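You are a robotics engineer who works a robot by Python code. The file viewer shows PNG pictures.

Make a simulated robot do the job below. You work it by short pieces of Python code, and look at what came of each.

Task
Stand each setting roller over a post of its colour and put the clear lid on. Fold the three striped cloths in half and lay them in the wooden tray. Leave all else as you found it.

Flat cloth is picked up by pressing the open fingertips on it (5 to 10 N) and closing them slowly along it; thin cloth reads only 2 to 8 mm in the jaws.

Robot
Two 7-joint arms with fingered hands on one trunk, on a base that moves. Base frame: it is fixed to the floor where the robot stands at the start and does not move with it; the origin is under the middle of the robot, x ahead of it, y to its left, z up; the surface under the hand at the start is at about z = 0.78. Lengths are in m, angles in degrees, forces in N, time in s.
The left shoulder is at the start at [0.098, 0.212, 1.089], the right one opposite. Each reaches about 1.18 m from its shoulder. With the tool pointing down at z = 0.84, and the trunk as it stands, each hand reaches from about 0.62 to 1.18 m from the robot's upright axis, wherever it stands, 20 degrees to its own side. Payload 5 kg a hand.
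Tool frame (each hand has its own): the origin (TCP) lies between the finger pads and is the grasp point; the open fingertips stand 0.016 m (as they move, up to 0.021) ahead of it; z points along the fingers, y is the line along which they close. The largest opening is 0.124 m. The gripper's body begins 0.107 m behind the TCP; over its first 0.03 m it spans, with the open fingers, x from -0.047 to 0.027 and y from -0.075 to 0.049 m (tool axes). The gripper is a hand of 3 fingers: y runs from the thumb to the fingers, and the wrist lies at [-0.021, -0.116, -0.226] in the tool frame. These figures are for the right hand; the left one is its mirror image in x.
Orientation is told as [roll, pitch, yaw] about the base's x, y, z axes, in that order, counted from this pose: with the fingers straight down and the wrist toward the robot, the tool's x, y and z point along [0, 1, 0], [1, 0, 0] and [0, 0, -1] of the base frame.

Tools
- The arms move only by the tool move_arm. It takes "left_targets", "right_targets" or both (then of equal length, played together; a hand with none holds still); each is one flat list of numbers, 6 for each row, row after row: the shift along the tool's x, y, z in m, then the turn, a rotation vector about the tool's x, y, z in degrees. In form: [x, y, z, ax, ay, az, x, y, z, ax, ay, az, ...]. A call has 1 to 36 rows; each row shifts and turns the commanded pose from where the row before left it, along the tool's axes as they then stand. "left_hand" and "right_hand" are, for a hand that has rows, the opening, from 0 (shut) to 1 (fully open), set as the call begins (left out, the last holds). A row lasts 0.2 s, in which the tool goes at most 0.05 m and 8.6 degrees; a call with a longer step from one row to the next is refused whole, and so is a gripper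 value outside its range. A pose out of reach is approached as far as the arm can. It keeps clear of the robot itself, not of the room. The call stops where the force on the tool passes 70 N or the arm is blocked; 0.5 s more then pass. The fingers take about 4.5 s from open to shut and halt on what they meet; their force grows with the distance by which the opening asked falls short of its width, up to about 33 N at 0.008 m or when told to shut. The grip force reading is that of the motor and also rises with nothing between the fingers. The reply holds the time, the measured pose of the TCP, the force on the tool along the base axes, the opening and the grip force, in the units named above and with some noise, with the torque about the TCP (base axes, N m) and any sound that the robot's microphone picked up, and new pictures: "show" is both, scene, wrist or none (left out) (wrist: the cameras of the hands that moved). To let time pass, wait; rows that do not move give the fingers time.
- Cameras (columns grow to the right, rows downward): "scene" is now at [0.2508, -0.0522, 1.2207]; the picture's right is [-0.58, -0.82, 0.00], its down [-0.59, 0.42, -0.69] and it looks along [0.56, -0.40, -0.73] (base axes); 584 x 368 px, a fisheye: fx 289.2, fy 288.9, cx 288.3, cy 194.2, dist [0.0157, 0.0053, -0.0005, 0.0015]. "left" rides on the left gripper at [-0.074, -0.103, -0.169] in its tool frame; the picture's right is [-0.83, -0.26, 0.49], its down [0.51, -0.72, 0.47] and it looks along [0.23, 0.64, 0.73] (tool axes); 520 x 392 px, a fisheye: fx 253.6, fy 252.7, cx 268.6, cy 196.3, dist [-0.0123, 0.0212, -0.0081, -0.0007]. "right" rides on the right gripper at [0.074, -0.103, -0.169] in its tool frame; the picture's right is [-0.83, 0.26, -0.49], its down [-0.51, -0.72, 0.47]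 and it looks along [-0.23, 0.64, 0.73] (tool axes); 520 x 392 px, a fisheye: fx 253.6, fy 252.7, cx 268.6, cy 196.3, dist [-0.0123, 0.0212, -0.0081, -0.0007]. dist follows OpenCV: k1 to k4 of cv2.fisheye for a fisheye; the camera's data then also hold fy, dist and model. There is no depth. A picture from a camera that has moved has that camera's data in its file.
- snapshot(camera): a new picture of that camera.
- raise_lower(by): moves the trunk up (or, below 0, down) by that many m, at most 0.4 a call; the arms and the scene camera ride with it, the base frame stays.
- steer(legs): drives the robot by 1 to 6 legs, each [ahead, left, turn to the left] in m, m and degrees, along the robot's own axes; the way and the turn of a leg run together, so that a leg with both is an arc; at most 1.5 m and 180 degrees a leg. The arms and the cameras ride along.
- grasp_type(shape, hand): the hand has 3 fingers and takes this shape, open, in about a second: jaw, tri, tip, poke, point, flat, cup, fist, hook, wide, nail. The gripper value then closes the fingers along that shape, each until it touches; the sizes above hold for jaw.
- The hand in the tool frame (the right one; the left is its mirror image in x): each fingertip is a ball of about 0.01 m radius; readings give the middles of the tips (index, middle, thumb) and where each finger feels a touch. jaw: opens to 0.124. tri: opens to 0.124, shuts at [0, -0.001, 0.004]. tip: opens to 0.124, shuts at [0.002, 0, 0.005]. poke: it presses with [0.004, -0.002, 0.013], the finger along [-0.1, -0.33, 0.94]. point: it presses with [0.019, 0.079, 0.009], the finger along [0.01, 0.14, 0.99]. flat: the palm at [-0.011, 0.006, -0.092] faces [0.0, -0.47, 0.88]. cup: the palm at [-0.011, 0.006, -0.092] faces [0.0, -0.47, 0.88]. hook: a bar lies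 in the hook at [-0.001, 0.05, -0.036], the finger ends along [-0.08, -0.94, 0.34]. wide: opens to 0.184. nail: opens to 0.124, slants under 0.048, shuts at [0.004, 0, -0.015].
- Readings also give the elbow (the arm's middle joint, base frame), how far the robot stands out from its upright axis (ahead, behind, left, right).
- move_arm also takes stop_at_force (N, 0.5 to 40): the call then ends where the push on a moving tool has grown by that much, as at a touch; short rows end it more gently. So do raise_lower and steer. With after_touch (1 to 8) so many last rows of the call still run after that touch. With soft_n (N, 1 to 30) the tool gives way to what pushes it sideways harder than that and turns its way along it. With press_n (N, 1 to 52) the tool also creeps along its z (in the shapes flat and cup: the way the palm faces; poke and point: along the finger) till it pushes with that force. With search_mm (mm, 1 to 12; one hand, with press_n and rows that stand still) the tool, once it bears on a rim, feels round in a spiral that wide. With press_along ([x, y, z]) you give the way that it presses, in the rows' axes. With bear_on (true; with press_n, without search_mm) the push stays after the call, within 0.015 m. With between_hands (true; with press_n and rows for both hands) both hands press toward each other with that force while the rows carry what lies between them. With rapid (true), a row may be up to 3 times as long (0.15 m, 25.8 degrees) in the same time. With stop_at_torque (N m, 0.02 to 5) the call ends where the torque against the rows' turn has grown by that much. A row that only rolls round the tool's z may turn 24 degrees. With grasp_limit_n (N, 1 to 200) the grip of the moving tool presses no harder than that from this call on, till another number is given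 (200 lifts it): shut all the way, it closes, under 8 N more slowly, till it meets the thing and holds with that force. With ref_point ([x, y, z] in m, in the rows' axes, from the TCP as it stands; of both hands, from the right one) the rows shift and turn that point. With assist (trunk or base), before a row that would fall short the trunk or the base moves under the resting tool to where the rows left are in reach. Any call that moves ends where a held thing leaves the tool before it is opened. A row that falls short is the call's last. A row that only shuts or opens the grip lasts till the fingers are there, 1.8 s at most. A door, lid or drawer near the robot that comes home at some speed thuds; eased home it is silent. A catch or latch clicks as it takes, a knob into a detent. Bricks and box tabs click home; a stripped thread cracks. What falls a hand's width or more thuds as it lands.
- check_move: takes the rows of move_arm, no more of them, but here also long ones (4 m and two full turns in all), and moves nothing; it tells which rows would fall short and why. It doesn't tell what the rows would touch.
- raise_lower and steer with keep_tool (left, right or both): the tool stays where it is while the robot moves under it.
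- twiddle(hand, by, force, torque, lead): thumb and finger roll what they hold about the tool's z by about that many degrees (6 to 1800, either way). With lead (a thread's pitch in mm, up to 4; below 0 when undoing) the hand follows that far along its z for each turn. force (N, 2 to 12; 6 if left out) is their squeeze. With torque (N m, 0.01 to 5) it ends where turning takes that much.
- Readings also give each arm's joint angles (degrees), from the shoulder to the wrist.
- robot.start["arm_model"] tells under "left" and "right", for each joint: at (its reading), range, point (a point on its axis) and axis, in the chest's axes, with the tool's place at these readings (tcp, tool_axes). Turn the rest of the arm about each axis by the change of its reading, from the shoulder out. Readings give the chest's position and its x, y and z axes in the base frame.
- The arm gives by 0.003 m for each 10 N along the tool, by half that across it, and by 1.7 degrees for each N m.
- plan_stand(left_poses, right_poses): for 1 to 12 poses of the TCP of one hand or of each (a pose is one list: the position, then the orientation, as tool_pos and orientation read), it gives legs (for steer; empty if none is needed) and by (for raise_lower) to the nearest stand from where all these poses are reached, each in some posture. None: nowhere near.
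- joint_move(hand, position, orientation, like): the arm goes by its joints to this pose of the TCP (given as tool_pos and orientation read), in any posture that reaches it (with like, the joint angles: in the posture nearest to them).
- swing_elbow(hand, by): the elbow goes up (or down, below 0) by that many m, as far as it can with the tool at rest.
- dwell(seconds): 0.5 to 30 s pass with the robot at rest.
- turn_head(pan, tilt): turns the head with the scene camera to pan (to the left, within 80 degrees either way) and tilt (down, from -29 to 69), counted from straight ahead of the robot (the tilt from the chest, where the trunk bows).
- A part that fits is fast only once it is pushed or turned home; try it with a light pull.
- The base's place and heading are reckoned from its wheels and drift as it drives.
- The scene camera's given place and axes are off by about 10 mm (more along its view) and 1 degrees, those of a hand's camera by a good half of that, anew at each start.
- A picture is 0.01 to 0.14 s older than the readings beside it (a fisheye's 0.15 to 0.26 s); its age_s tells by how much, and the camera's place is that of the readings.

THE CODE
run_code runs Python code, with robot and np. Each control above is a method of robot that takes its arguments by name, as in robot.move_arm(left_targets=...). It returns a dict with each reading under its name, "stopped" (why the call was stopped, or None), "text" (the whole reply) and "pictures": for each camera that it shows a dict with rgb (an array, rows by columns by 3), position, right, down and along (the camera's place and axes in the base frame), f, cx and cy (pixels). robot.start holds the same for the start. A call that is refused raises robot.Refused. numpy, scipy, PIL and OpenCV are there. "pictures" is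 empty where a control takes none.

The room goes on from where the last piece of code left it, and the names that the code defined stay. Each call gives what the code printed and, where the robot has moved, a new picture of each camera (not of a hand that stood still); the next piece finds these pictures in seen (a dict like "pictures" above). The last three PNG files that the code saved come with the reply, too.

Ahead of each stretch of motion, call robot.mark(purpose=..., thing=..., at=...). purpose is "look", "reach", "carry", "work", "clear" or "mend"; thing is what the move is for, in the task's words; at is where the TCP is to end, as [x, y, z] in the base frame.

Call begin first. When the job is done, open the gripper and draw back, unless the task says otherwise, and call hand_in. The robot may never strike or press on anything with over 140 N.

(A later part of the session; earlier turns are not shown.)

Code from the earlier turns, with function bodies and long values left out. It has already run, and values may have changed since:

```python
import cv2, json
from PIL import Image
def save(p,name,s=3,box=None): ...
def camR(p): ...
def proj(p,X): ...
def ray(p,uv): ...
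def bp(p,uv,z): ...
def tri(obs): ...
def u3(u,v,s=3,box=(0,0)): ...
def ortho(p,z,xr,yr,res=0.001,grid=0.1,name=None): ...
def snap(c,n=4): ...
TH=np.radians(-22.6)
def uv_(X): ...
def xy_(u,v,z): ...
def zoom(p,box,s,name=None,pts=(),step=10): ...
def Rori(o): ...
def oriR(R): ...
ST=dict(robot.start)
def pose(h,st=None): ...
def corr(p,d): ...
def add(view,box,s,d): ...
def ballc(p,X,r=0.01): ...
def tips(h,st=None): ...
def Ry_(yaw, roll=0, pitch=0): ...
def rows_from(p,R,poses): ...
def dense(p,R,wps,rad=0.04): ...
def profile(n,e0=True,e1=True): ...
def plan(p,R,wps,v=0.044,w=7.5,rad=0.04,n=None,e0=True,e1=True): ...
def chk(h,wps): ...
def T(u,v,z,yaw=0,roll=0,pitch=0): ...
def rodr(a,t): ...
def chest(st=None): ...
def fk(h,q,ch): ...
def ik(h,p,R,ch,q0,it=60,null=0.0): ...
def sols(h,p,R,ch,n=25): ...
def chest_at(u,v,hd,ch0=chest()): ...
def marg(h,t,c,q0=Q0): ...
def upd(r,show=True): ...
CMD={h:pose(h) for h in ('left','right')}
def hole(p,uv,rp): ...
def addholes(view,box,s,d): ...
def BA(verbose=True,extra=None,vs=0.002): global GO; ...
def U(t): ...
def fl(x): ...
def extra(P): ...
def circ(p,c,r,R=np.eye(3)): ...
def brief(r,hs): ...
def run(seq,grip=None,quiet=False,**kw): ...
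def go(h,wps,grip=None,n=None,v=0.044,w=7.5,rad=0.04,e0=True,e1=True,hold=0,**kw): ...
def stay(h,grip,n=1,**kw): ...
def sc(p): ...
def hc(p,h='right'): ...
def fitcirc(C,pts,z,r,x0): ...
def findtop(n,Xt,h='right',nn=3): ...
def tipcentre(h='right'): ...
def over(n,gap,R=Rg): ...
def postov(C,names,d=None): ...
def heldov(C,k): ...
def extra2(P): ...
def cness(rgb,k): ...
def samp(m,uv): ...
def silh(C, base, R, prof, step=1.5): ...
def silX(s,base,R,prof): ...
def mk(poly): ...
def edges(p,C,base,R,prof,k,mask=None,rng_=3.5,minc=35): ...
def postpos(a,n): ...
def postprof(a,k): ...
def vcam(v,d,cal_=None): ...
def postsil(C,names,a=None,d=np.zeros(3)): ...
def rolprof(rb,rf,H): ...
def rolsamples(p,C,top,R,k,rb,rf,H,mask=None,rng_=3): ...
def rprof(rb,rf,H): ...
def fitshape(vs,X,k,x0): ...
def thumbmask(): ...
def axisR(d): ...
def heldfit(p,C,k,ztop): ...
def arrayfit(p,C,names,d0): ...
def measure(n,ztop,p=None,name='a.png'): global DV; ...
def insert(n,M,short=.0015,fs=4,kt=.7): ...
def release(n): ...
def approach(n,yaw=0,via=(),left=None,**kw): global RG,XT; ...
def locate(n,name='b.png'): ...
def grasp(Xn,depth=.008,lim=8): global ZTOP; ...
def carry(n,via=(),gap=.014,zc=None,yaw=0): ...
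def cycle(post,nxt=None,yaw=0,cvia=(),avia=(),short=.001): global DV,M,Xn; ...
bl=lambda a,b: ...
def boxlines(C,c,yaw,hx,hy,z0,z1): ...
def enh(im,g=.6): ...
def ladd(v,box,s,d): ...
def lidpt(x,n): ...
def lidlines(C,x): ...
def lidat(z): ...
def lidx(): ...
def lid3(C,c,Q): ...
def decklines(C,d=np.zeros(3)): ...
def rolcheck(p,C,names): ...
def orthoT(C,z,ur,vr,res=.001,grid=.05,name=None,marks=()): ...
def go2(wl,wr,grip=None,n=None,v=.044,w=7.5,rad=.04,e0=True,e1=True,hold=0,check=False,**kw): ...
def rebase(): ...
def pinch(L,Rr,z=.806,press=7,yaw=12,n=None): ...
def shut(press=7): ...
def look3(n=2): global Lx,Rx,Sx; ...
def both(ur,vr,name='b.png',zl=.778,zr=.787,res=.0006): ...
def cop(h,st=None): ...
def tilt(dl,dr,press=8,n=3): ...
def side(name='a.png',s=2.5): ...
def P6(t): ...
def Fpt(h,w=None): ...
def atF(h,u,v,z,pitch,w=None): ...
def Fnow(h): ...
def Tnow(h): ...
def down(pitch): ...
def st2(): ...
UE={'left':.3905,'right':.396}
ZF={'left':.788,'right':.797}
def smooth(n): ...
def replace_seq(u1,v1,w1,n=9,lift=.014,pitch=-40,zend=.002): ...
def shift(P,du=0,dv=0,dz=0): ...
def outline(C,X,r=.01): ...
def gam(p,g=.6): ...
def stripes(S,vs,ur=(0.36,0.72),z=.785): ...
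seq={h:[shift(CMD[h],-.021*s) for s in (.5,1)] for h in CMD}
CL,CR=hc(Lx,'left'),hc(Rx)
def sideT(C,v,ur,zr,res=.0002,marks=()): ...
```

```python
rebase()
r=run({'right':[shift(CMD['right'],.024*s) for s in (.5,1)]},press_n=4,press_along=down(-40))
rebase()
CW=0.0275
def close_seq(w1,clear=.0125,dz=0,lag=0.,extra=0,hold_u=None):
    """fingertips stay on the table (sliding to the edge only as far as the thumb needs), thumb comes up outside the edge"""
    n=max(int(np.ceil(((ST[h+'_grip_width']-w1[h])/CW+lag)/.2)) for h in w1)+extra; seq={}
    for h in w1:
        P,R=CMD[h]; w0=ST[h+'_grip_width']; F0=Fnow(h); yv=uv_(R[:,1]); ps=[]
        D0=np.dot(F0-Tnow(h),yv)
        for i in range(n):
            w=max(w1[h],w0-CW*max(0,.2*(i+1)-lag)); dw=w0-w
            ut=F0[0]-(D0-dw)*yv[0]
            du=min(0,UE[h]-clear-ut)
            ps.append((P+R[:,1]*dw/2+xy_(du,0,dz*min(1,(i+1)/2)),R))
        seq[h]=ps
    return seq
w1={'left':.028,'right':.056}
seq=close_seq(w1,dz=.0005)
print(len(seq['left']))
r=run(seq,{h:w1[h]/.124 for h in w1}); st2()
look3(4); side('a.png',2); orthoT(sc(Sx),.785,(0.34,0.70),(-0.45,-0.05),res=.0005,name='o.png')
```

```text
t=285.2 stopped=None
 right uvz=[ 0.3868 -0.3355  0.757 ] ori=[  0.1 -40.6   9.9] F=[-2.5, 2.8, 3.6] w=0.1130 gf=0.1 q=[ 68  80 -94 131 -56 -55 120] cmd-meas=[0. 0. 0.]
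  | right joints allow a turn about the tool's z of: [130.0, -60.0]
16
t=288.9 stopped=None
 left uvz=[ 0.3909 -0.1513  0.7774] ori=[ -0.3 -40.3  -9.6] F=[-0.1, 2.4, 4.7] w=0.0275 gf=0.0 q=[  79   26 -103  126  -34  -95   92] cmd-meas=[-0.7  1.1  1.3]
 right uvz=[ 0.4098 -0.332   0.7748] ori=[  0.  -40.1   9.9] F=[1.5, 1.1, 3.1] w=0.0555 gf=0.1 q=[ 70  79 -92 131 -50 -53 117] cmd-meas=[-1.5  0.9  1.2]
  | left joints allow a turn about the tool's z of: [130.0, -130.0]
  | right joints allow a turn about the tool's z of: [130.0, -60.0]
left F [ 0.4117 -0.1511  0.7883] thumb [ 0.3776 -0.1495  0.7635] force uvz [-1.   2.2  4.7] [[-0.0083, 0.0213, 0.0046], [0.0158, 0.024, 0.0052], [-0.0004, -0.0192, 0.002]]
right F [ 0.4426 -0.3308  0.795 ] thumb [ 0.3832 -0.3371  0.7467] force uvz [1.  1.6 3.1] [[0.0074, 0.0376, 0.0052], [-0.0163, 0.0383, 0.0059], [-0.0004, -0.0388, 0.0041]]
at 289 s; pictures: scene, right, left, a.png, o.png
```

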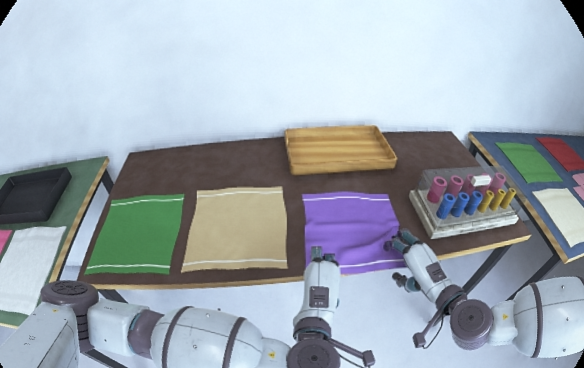

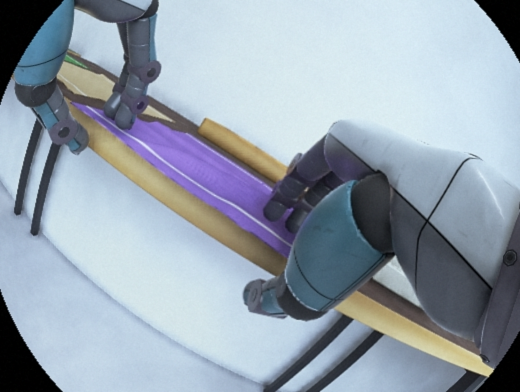

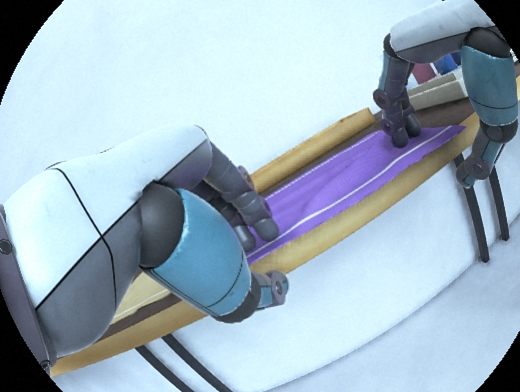

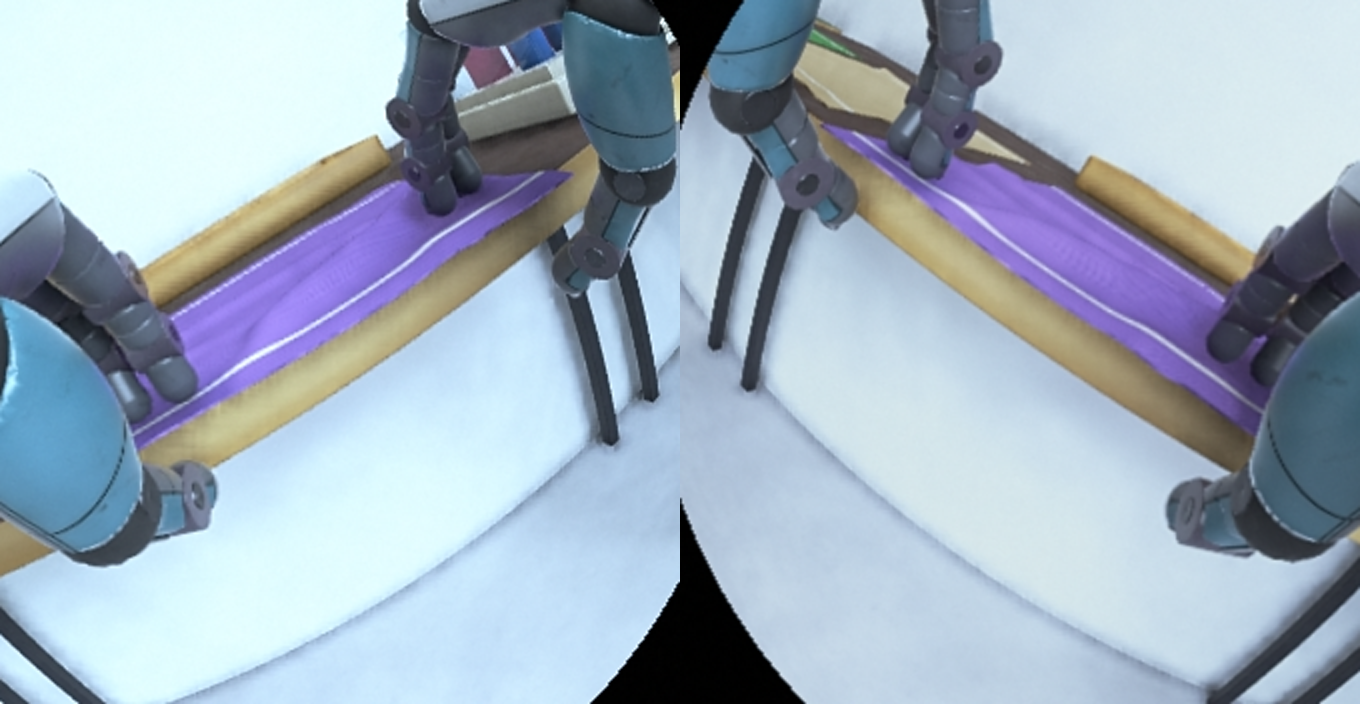

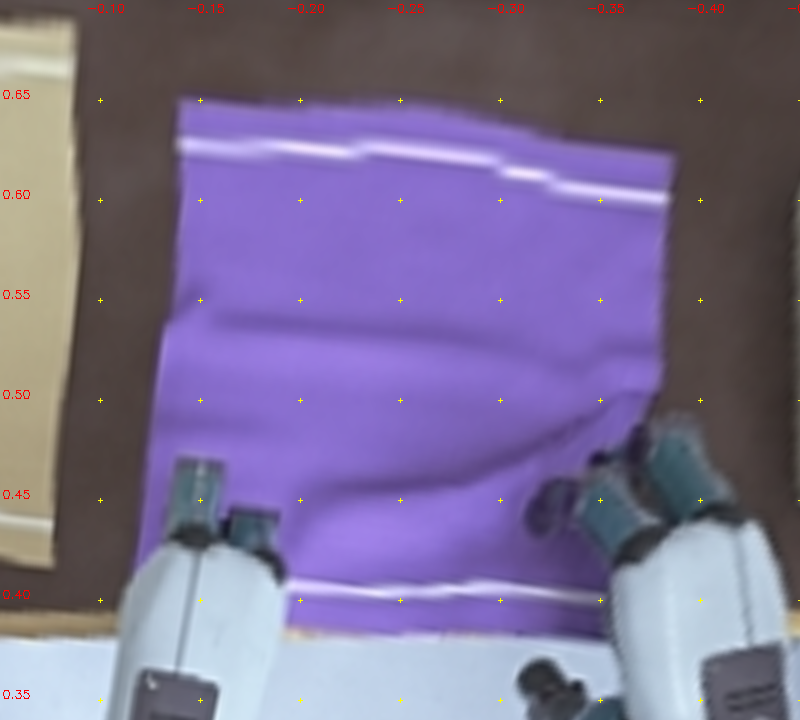

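```python
rebase()
h='left'; F0=Fnow(h); w0=ST['left_grip_width']; n=6; ps=[]
for i in range(n):
    t=(i+1)/n; w=min(.056,w0+CW*.2*(i+1))
    ps.append(atF(h,F0[0]+(w-w0)*.754*1.0+ (.0035*t),F0[1],F0[2]+.005*np.sin(np.pi*t)**.7-.0005*t,-40,w))
r=run({h:ps},{h:.056/.124}); st2()
look3(3); side('a.png',2)
```

```text
t=290.7 stopped=None
 left uvz=[ 0.4036 -0.1488  0.7676] ori=[  0.4 -40.  -10.5] F=[0.0, 1.3, 3.5] w=0.0555 gf=0.1 q=[  80   26 -103  124  -33  -92   93] cmd-meas=[ 0.5 -0.6 -0.3]
  | left joints allow a turn about the tool's z of: [130.0, -130.0]
left F [ 0.4365 -0.1505  0.788 ] thumb [ 0.377  -0.1437  0.7393] force uvz [-0.5  1.2  3.5] [[-0.0083, 0.0383, 0.0052], [0.0169, 0.038, 0.0056], [0.0002, -0.0389, 0.0043]]
right F [ 0.4419 -0.3314  0.7951] thumb [ 0.3828 -0.3374  0.7469] force uvz [0.1 0.8 3.2] [[0.0072, 0.0368, 0.0049], [-0.0163, 0.0383, 0.0059], [-0.0004, -0.0388, 0.0041]]
at 291 s; pictures: scene, left, a.png
```

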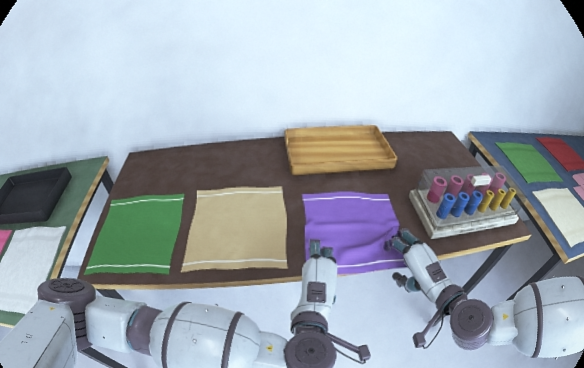

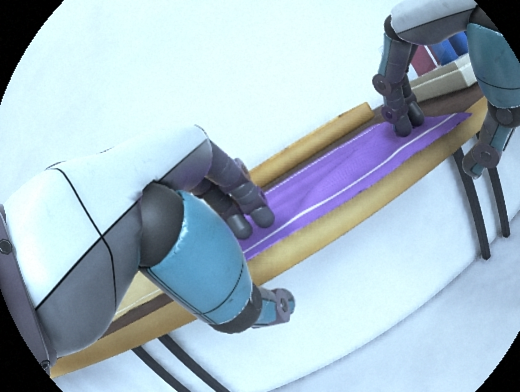

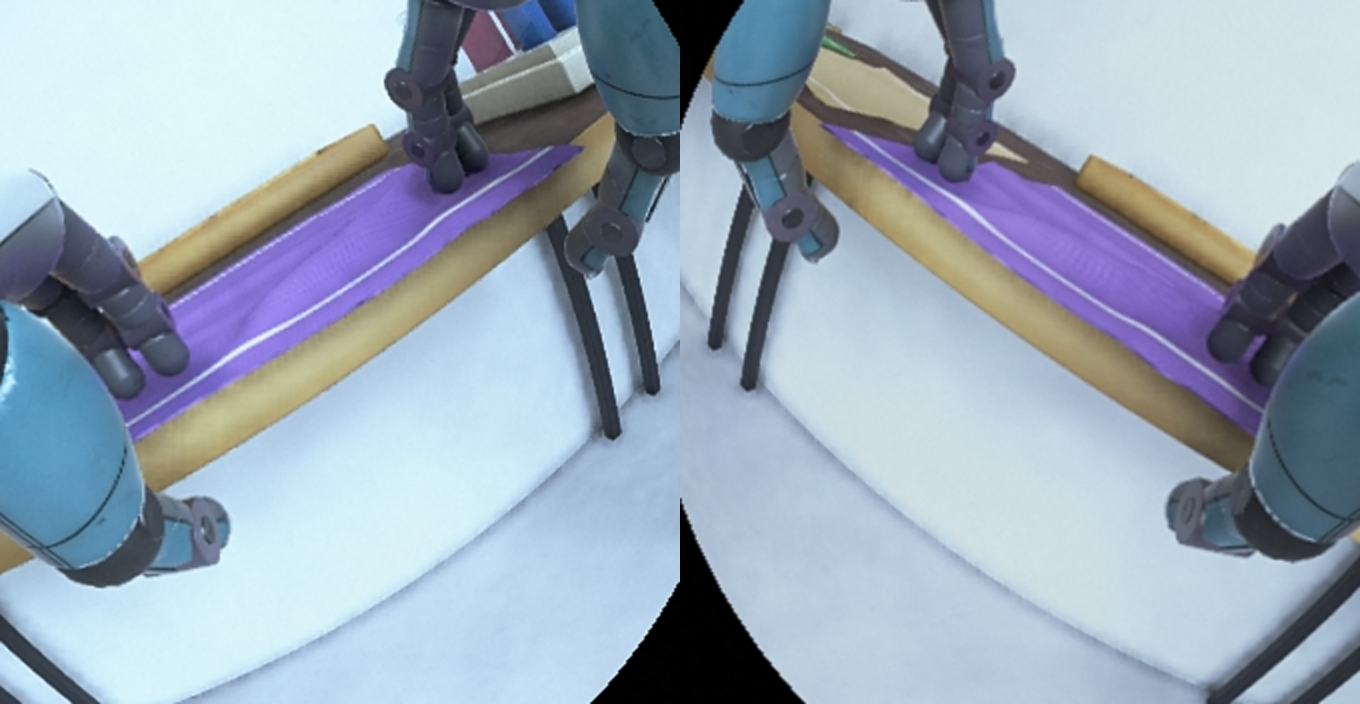

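```python
rebase()
w1={'left':.02,'right':.02}
seq=close_seq(w1,dz=-.0007)
robot.mark(purpose='reach',thing='purple striped cloth',at=list(map(float,seq['right'][-1][0])))
r=run(seq,{h:w1[h]/.124 for h in w1},press_n=5,press_along=down(-40)); st2()
look3(4); side('a.png',2); orthoT(sc(Sx),.785,(0.34,0.70),(-0.45,-0.05),res=.0005,name='o.png')
```

```text
t=292.4 stopped=stopped in row 7 (left hand): the held thing left the tool; the commanded pose is now the measured one
 left uvz=[ 0.3944 -0.1513  0.7757] ori=[  0.2 -40.2 -10.4] F=[1.1, -0.3, 4.4] w=0.0305 gf=15.3 q=[  79   26 -102  126  -34  -94   92] cmd-meas=[0. 0. 0.]
 right uvz=[ 0.4002 -0.3293  0.7822] ori=[  0.3 -40.3   9.6] F=[2.4, 1.0, 3.7] w=0.0323 gf=5.1 q=[ 70  80 -92 133 -51 -54 116] cmd-meas=[0. 0. 0.]
  | right_touch: [[0.0071, 0.0188, 0.0113], -, -]
  | left joints allow a turn about the tool's z of: [130.0, -130.0]
  | right joints allow a turn about the tool's z of: [120.0, -60.0]
  | stopped in row 7 (left hand): the held thing left the tool; the commanded pose is now the measured one
left F [ 0.4189 -0.1515  0.7899] thumb [ 0.3804 -0.1487  0.7577] force uvz [1.1 0.1 4.4] [[-0.0082, 0.0284, 0.005], [0.0166, 0.0267, 0.0045], [0.0, -0.0225, 0.0045]]
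right F [ 0.422  -0.3298  0.7951] thumb [ 0.3875 -0.3313  0.7679] force uvz [1.8 1.8 3.7] [[0.0079, 0.0236, 0.0042], [-0.0163, 0.0258, 0.0038], [0.0001, -0.0191, 0.0026]]
at 293 s; pictures: scene, right, left, a.png, o.png
```

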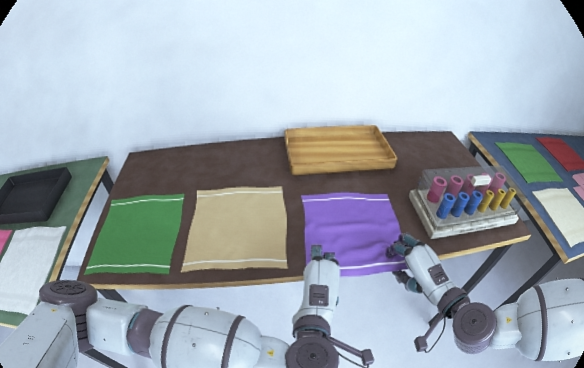

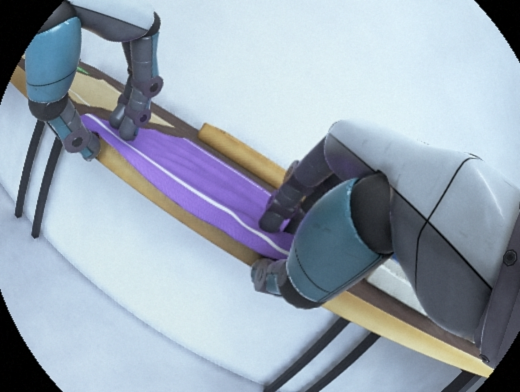

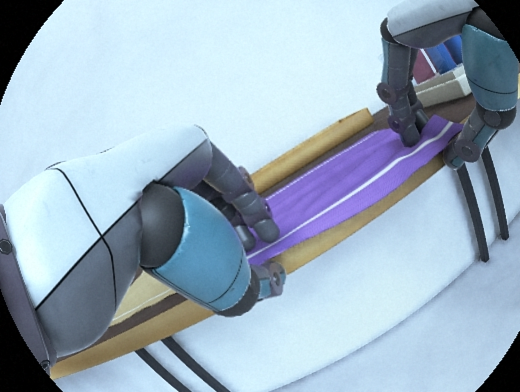

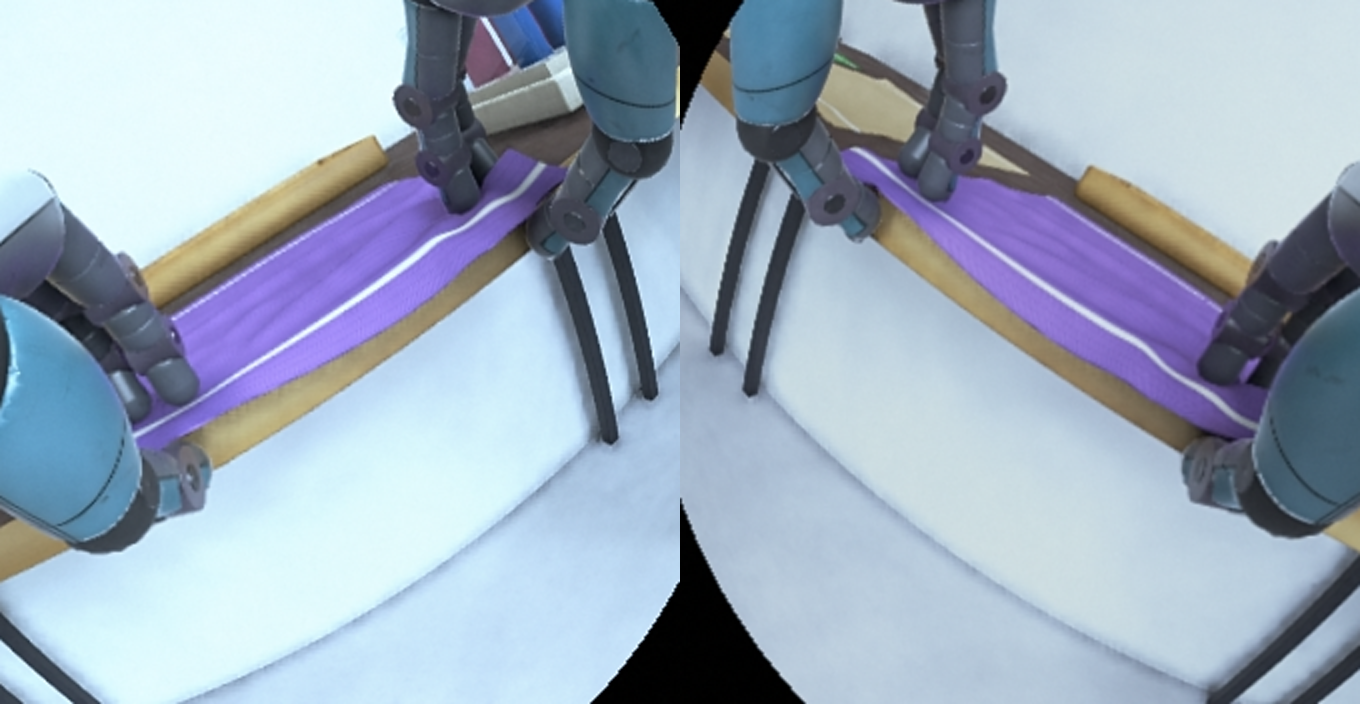

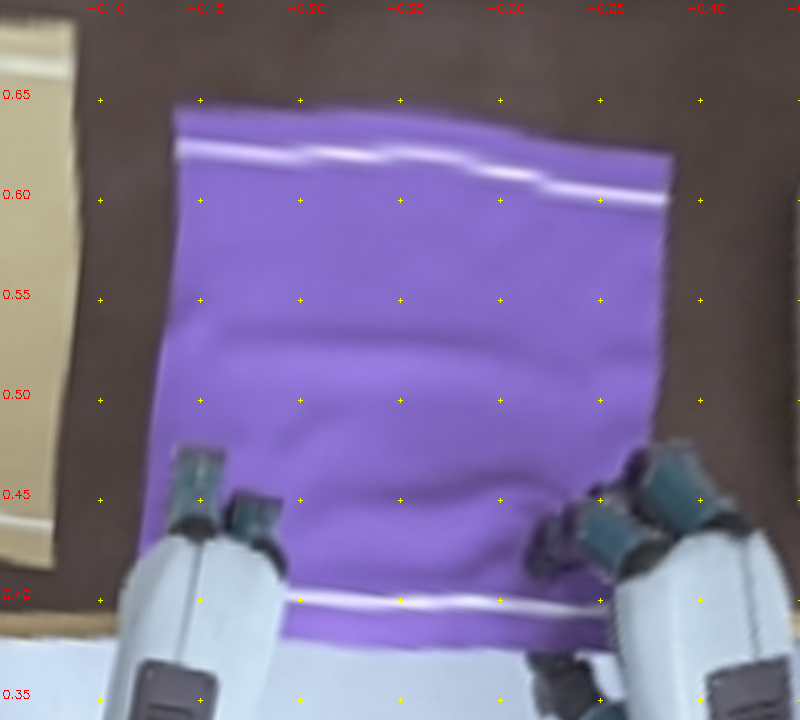

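```python
look3(8); CL,CR=hc(Lx,'left'),hc(Rx)
a=zoom(gam(Lx),(215,215,305,305),7); b=zoom(gam(Rx),(235,205,325,295),7)
c=zoom(gam(Lx),(395,95,485,185),7); d=zoom(gam(Rx),(60,90,150,180),7)
Image.fromarray(np.vstack([np.hstack([a,b]),np.hstack([d,c])])).save('a.png')
r=robot.snapshot(camera='scene'); print(r['text'])
```

```text
taken
at 293 s; pictures: a.png
```

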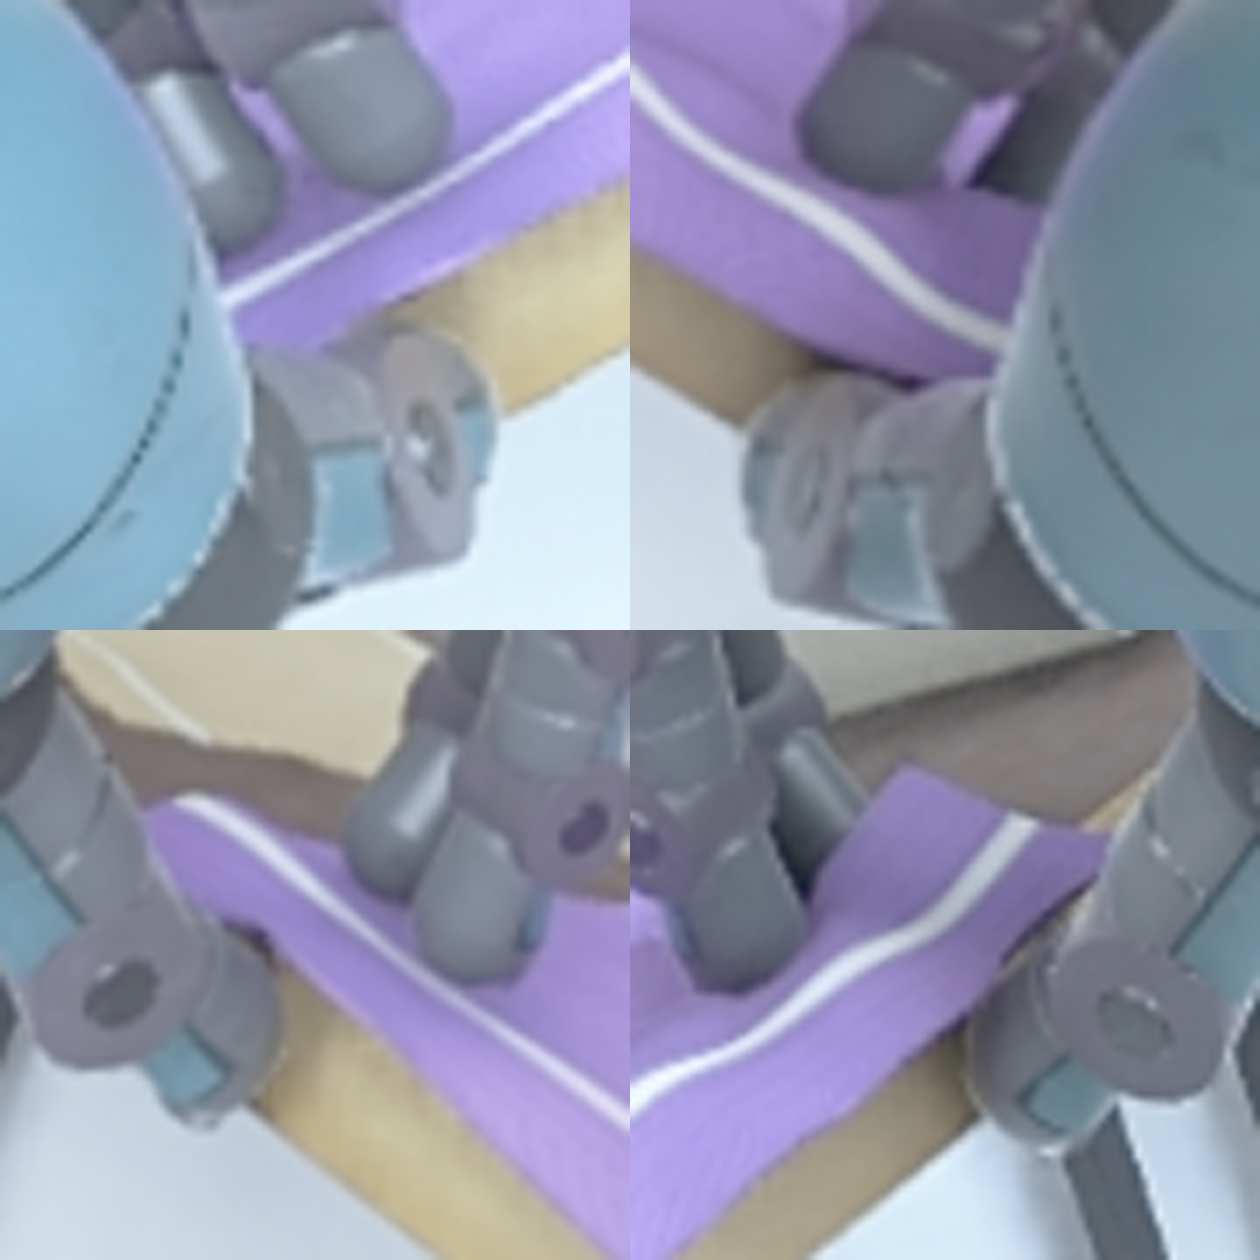

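```python
print([ (j['range']) for j in robot.start['arm_model']['left']['joints']] if 'joints' in robot.start['arm_model']['left'] else robot.start['arm_model']['left'].keys())
rebase()
for pit in (-50,-58,-65):
    W={h:[atF(h,UE[h]+.008,Fnow(h)[1],ZF[h],pit)] for h in CMD}
    print(pit,[marg(h,W[h][0],chest(),np.array(ST[h+'_joint angles'])) for h in W])
    go2(W['left'],W['right'],check=True)
    for h in W:
        q,e,mg,el=ik(h,*W[h][0],chest(),np.array(ST[h+'_joint angles']),it=30,null=0.0); print(h,np.round(q),round(e,4),uv_(el).round(3))
```

```text
dict_keys(['at', 'range', 'point', 'axis', 'slides', 'tcp', 'tool_axes', 'A', 'P', 'lo', 'hi', 'RT'])
-50 [21, 14]
every row is in reach
left fingertips at the last pose, as now bent (base frame): [[0.3, -0.301, 0.783], [0.315, -0.282, 0.784], [0.281, -0.28, 0.754]]
right fingertips at the last pose, as now bent (base frame): [[0.248, -0.448, 0.793], [0.244, -0.472, 0.795], [0.218, -0.45, 0.762]]
left [  77.   25. -107.  123.  -48.  -96.   95.] 0.0 [0.24  0.338 0.891]
right [ 65.  79. -94. 130. -67. -62. 125.] 0.0 [-0.009 -0.718  1.096]
-58 [25, 18]
every row is in reach
left fingertips at the last pose, as now bent (base frame): [[0.3, -0.301, 0.782], [0.315, -0.282, 0.784], [0.285, -0.283, 0.75]]
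right fingertips at the last pose, as now bent (base frame): [[0.248, -0.448, 0.793], [0.244, -0.472, 0.795], [0.223, -0.451, 0.758]]
left [  76.   24. -110.  119.  -58.  -97.   98.] 0.0 [0.236 0.333 0.884]
right [ 62.  76. -94. 126. -77. -68. 130.] 0.0 [-1.000e-03 -7.110e-01  1.074e+00]
-65 [30, 22]
every row is in reach
left fingertips at the last pose, as now bent (base frame): [[0.301, -0.301, 0.782], [0.315, -0.282, 0.784], [0.289, -0.285, 0.747]]
right fingertips at the last pose, as now bent (base frame): [[0.249, -0.449, 0.793], [0.244, -0.472, 0.795], [0.227, -0.452, 0.755]]
left [  75.   23. -112.  114.  -66.  -98.  101.] 0.0 [0.232 0.327 0.877]
right [ 61.  73. -94. 122. -85. -74. 134.] 0.0 [ 0.006 -0.703  1.052]
at 293 s; pictures: scene
```

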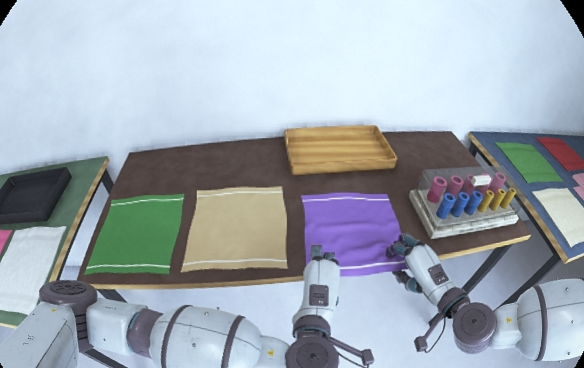

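```python
rebase()
w=.034; seq={}
for h in CMD:
    F0=Fnow(h); 
    seq[h]=[atF(h,UE[h]+.008,F0[1],F0[2]-.0005,-48.4,w),atF(h,UE[h]+.007,F0[1],F0[2]-.0005,-56.6,w)]
r=run(seq,{h:w/.124 for h in CMD},press_n=4,press_along=down(-48)); st2()
look3(5); side('a.png',2)
print(stripes(Sx,[-.12,-.2,-.25,-.3]))
```

```text
t=294.0 stopped=None
 left uvz=[ 0.3781 -0.1518  0.7698] ori=[  0.  -56.4  -9.9] F=[0.6, 0.8, 1.2] w=0.0335 gf=0.2 q=[  76   25 -109  120  -56  -96   97] cmd-meas=[0. 0. 0.]
 right uvz=[ 0.3835 -0.3306  0.7757] ori=[  0.  -56.4   9.9] F=[0.5, 1.3, 0.9] w=0.0335 gf=0.0 q=[ 62  76 -94 127 -76 -67 130] cmd-meas=[0. 0. 0.]
  | left joints allow a turn about the tool's z of: [290.0, -160.0]
  | right joints allow a turn about the tool's z of: [190.0, -80.0]
left F [ 0.3976 -0.1507  0.7898] thumb [ 0.3653 -0.1494  0.7452] force uvz [0.2 1.  1.2] [[-0.0078, 0.0277, 0.0052], [0.0166, 0.0267, 0.0045], [0.0001, -0.0277, 0.0028]]
right F [ 0.4029 -0.3313  0.7956] thumb [ 0.3726 -0.3325  0.7506] force uvz [-0.   1.4  0.9] [[0.0081, 0.0267, 0.0045], [-0.0162, 0.0274, 0.0051], [0.0, -0.027, 0.0047]]
[(-0.12, [np.float64(0.3705), np.float64(0.396)]), (-0.2, [np.float64(0.3705), np.float64(0.3965), np.float64(0.614)]), (-0.25, [np.float64(0.3665), np.float64(0.391), np.float64(0.611)]), (-0.3, [np.float64(0.386), np.float64(0.604)])]
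at 294 s; pictures: scene, right, left, a.png
```

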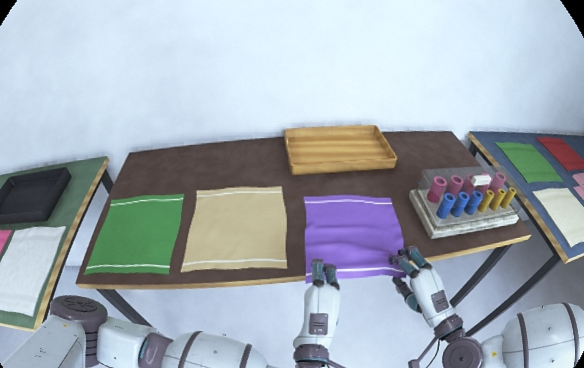

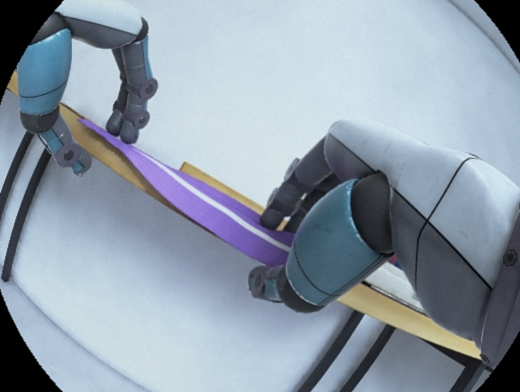

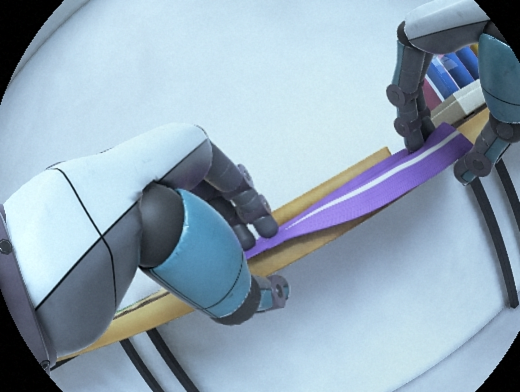

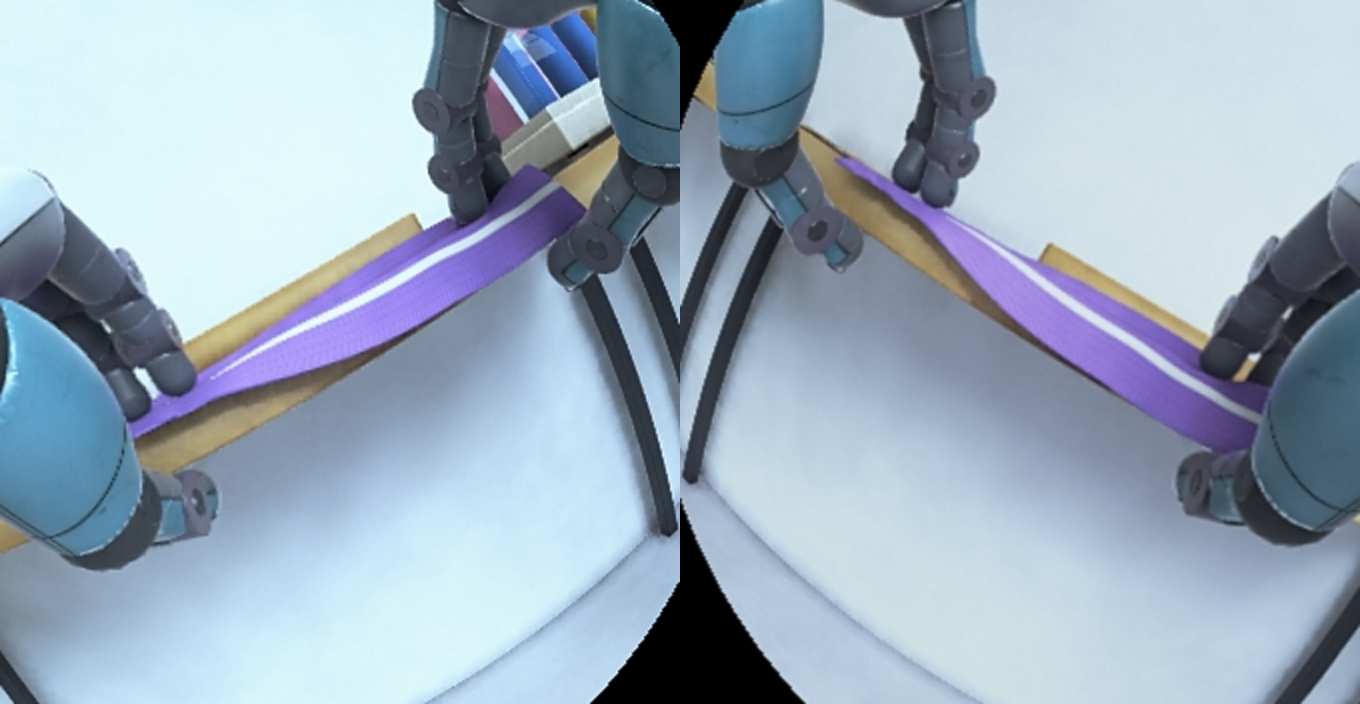

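```python
look3(8); CL,CR=hc(Lx,'left'),hc(Rx)
tr=[uv_(t) for t in tips('right')]; tl=[uv_(t) for t in tips('left')]
Image.fromarray(np.vstack([np.hstack([sideT(gam(CL),-.332,(.33,.45),(.72,.82)),sideT(gam(CR),-.15,(.33,.45),(.72,.82))]),np.hstack([sideT(gam(CL),-.357,(.33,.45),(.72,.82)),sideT(gam(CR),-.113,(.33,.45),(.72,.82))])])).save('a.png')
print(np.round(tr,3),np.round(tl,3))
```

```text
[[ 0.4   -0.319  0.795]
 [ 0.405 -0.343  0.796]
 [ 0.373 -0.333  0.751]] [[ 0.396 -0.163  0.79 ]
 [ 0.399 -0.139  0.79 ]
 [ 0.365 -0.149  0.745]]
at 294 s; pictures: a.png
```

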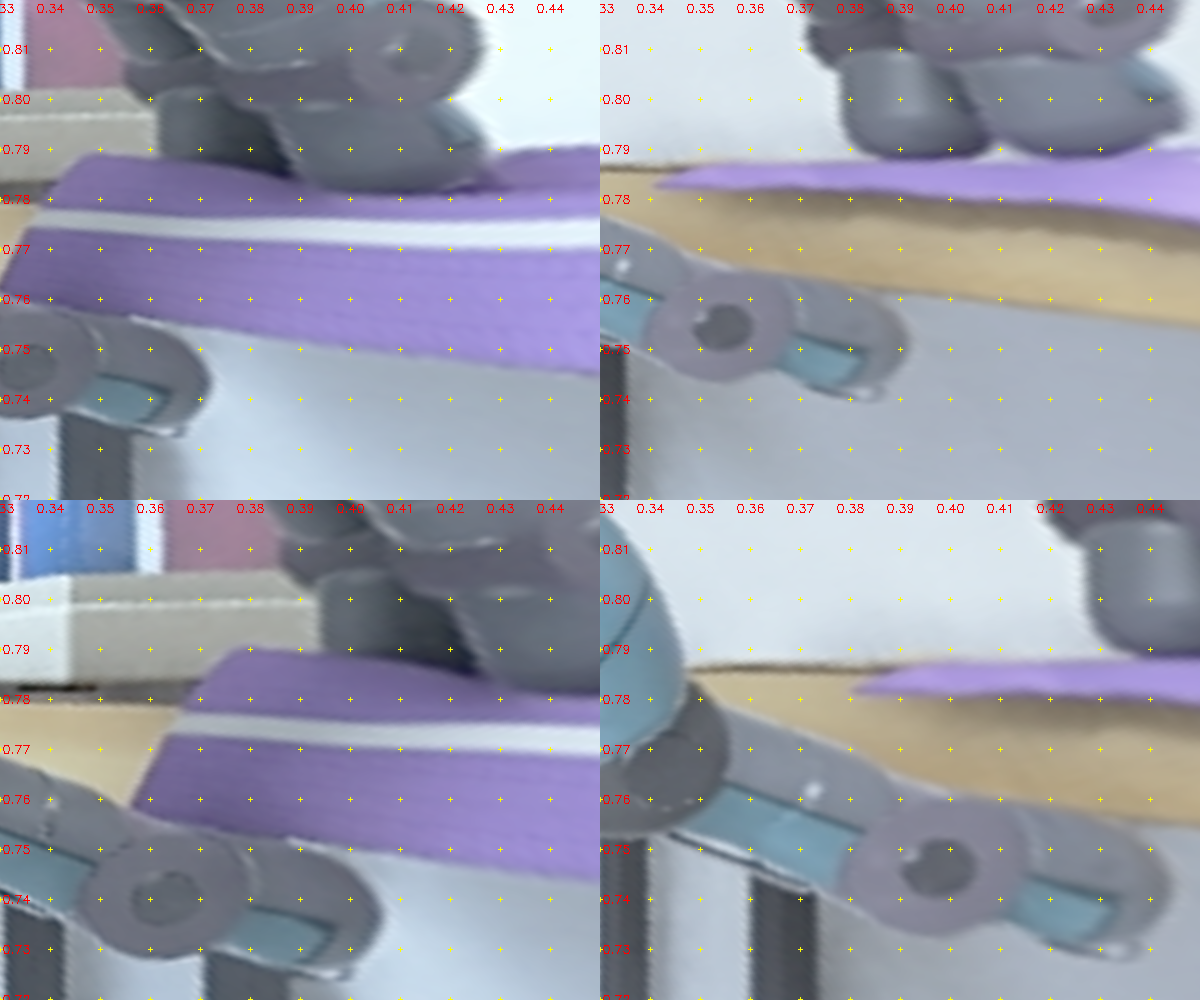

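```python
rebase(); h='left'; F0=Fnow(h); w=.042
ps=[atF(h,F0[0]+.005,F0[1],F0[2]+.003,-56.6,.0385),atF(h,F0[0]+.014,F0[1],F0[2]+.003,-56.6,w),atF(h,F0[0]+.018,F0[1],ZF[h]-.0005,-56.6,w)]
robot.mark(purpose='mend',thing='purple striped cloth',at=list(map(float,ps[-1][0])))
r=run({h:ps},{h:w/.124}); rebase()
r=run({h:[CMD[h]]*3+[shift(CMD[h],-.019)]},press_n=5,press_along=down(-56.6)); st2()
look3(5); side('a.png',2)
print(stripes(Sx,[-.12,-.2,-.25,-.3]))
```

```text
t=295.1 stopped=None
 left uvz=[ 0.3939 -0.1508  0.7657] ori=[ -0.1 -56.5  -9.9] F=[0.0, 0.8, 2.6] w=0.0420 gf=0.1 q=[  77   25 -109  118  -56  -95   98] cmd-meas=[ 0.2 -0.1 -0.7]
  | left joints allow a turn about the tool's z of: [290.0, -160.0]
t=296.5 stopped=None
 left uvz=[ 0.3757 -0.1501  0.764 ] ori=[ -0.1 -56.5  -9.9] F=[3.0, -0.3, 4.2] w=0.0437 gf=0.1 q=[  75   25 -109  119  -57  -96   97] cmd-meas=[0. 0. 0.]
  | left joints allow a turn about the tool's z of: [290.0, -160.0]
left F [ 0.3979 -0.1505  0.7885] thumb [ 0.3612 -0.1475  0.7361] force uvz [2.9 0.9 4.2] [[-0.0092, 0.0331, 0.0039], [0.0161, 0.032, 0.0056], [0.0001, -0.0314, 0.0031]]
right F [ 0.402  -0.3302  0.7947] thumb [ 0.3725 -0.3319  0.7508] force uvz [0.1 1.9 3.8] [[0.0091, 0.0268, 0.0053], [-0.016, 0.0248, 0.0044], [0.0, -0.027, 0.0047]]
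[(-0.12, [np.float64(0.3685), np.float64(0.394)]), (-0.2, [np.float64(0.366), np.float64(0.393), np.float64(0.611)]), (-0.25, [np.float64(0.3625), np.float64(0.387), np.float64(0.61)]), (-0.3, [np.float64(0.362), np.float64(0.385), np.float64(0.6005)])]
at 297 s; pictures: scene, left, a.png
```

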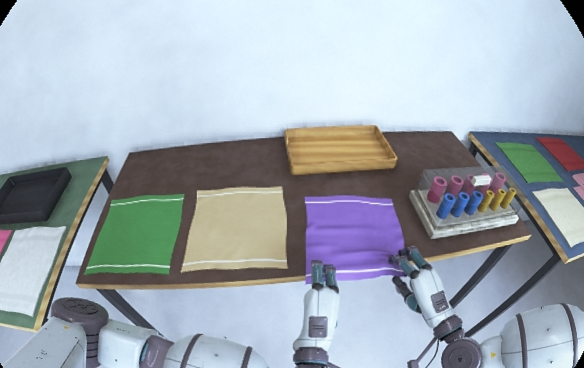

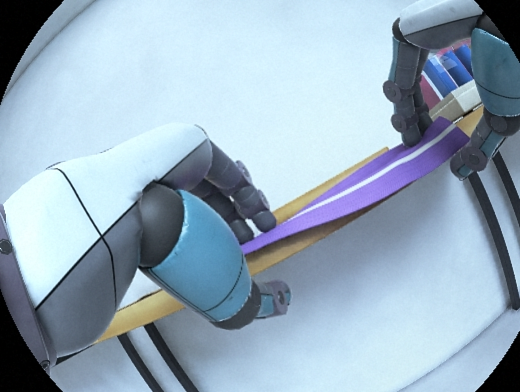

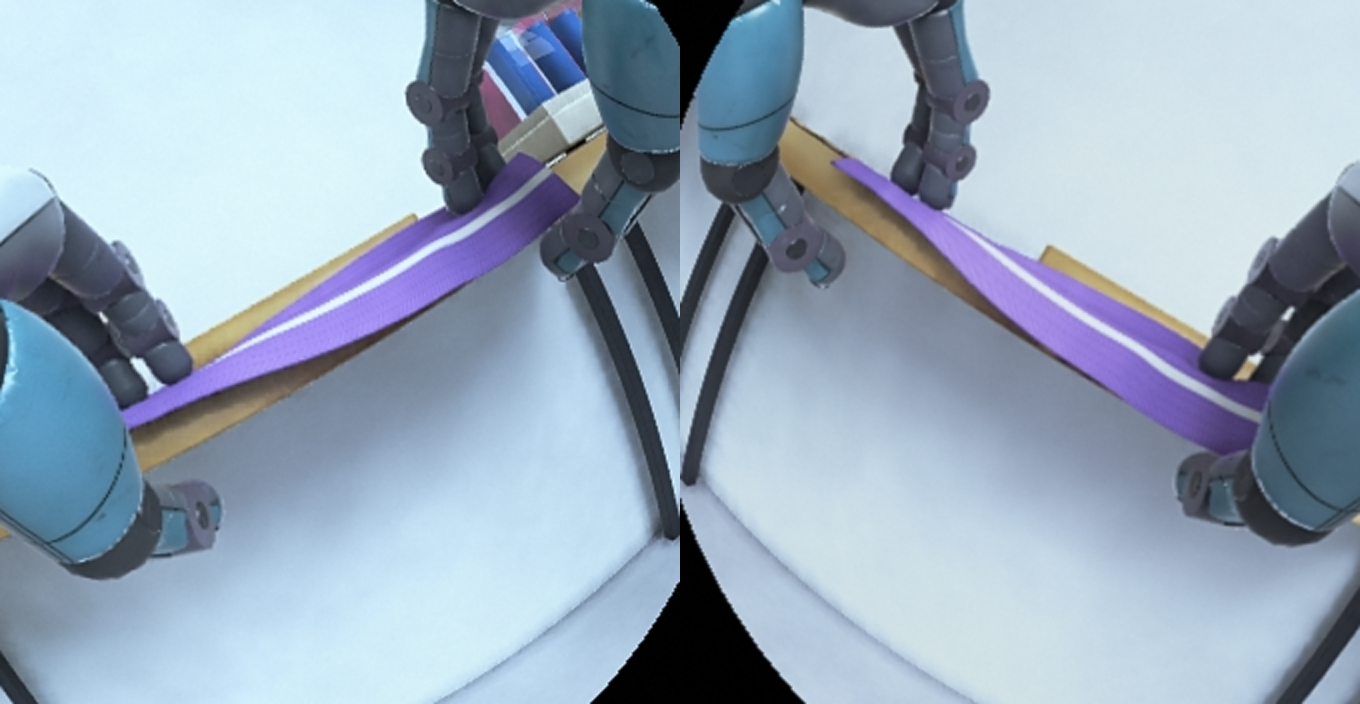

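```python
rebase()
w1={'left':0.,'right':0.}
seq=close_seq(w1,dz=.0015,clear=.0135,extra=2)
robot.mark(purpose='reach',thing='purple striped cloth',at=list(map(float,seq['right'][-1][0])))
r=run(seq,w1,grasp_limit_n=10); st2()
look3(5); side('a.png',2)
a=zoom(gam(Lx),(215,205,305,295),7); b=zoom(gam(Rx),(235,195,325,285),7)
c=zoom(gam(Lx),(395,95,485,185),7); d=zoom(gam(Rx),(60,90,150,180),7)
Image.fromarray(np.vstack([np.hstack([a,b]),np.hstack([d,c])])).save('b.png')
```

```text
t=299.2 stopped=None
 left uvz=[ 0.377  -0.1529  0.7841] ori=[  0.  -56.5  -9.9] F=[1.0, 0.4, 3.0] w=0.0000 gf=9.7 q=[  76   25 -108  121  -56  -97   96] cmd-meas=[ 0.9  0.3 -0.4]
 right uvz=[ 0.3829 -0.3294  0.7917] ori=[ -0.4 -56.5  10.1] F=[0.3, 0.0, 3.7] w=0.0000 gf=10.1 q=[ 62  78 -93 129 -75 -67 128] cmd-meas=[ 0.9  0.7 -0.3]
  | left_mean force: [1.18, 0.72, 3.08]
  | right_mean force: [0.36, 0.75, 3.06]
  | left joints allow a turn about the tool's z of: [290.0, -160.0]
  | right joints allow a turn about the tool's z of: [180.0, -80.0]
left F [ 0.3862 -0.1509  0.7869] thumb [ 0.3753 -0.1528  0.7724] force uvz [0.8 0.8 3. ] [[-0.0088, 0.0061, 0.0057], [0.0158, 0.0082, 0.0057], [-0.0002, -0.0107, 0.0051]]
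right F [ 0.3951 -0.3308  0.7999] thumb [ 0.3829 -0.3281  0.7893] force uvz [0.3 0.1 3.7] [[0.0091, 0.0178, 0.0021], [-0.016, 0.0089, 0.0086], [0.0013, -0.0019, 0.0015]]
at 300 s; pictures: scene, right, left, a.png, b.png
```

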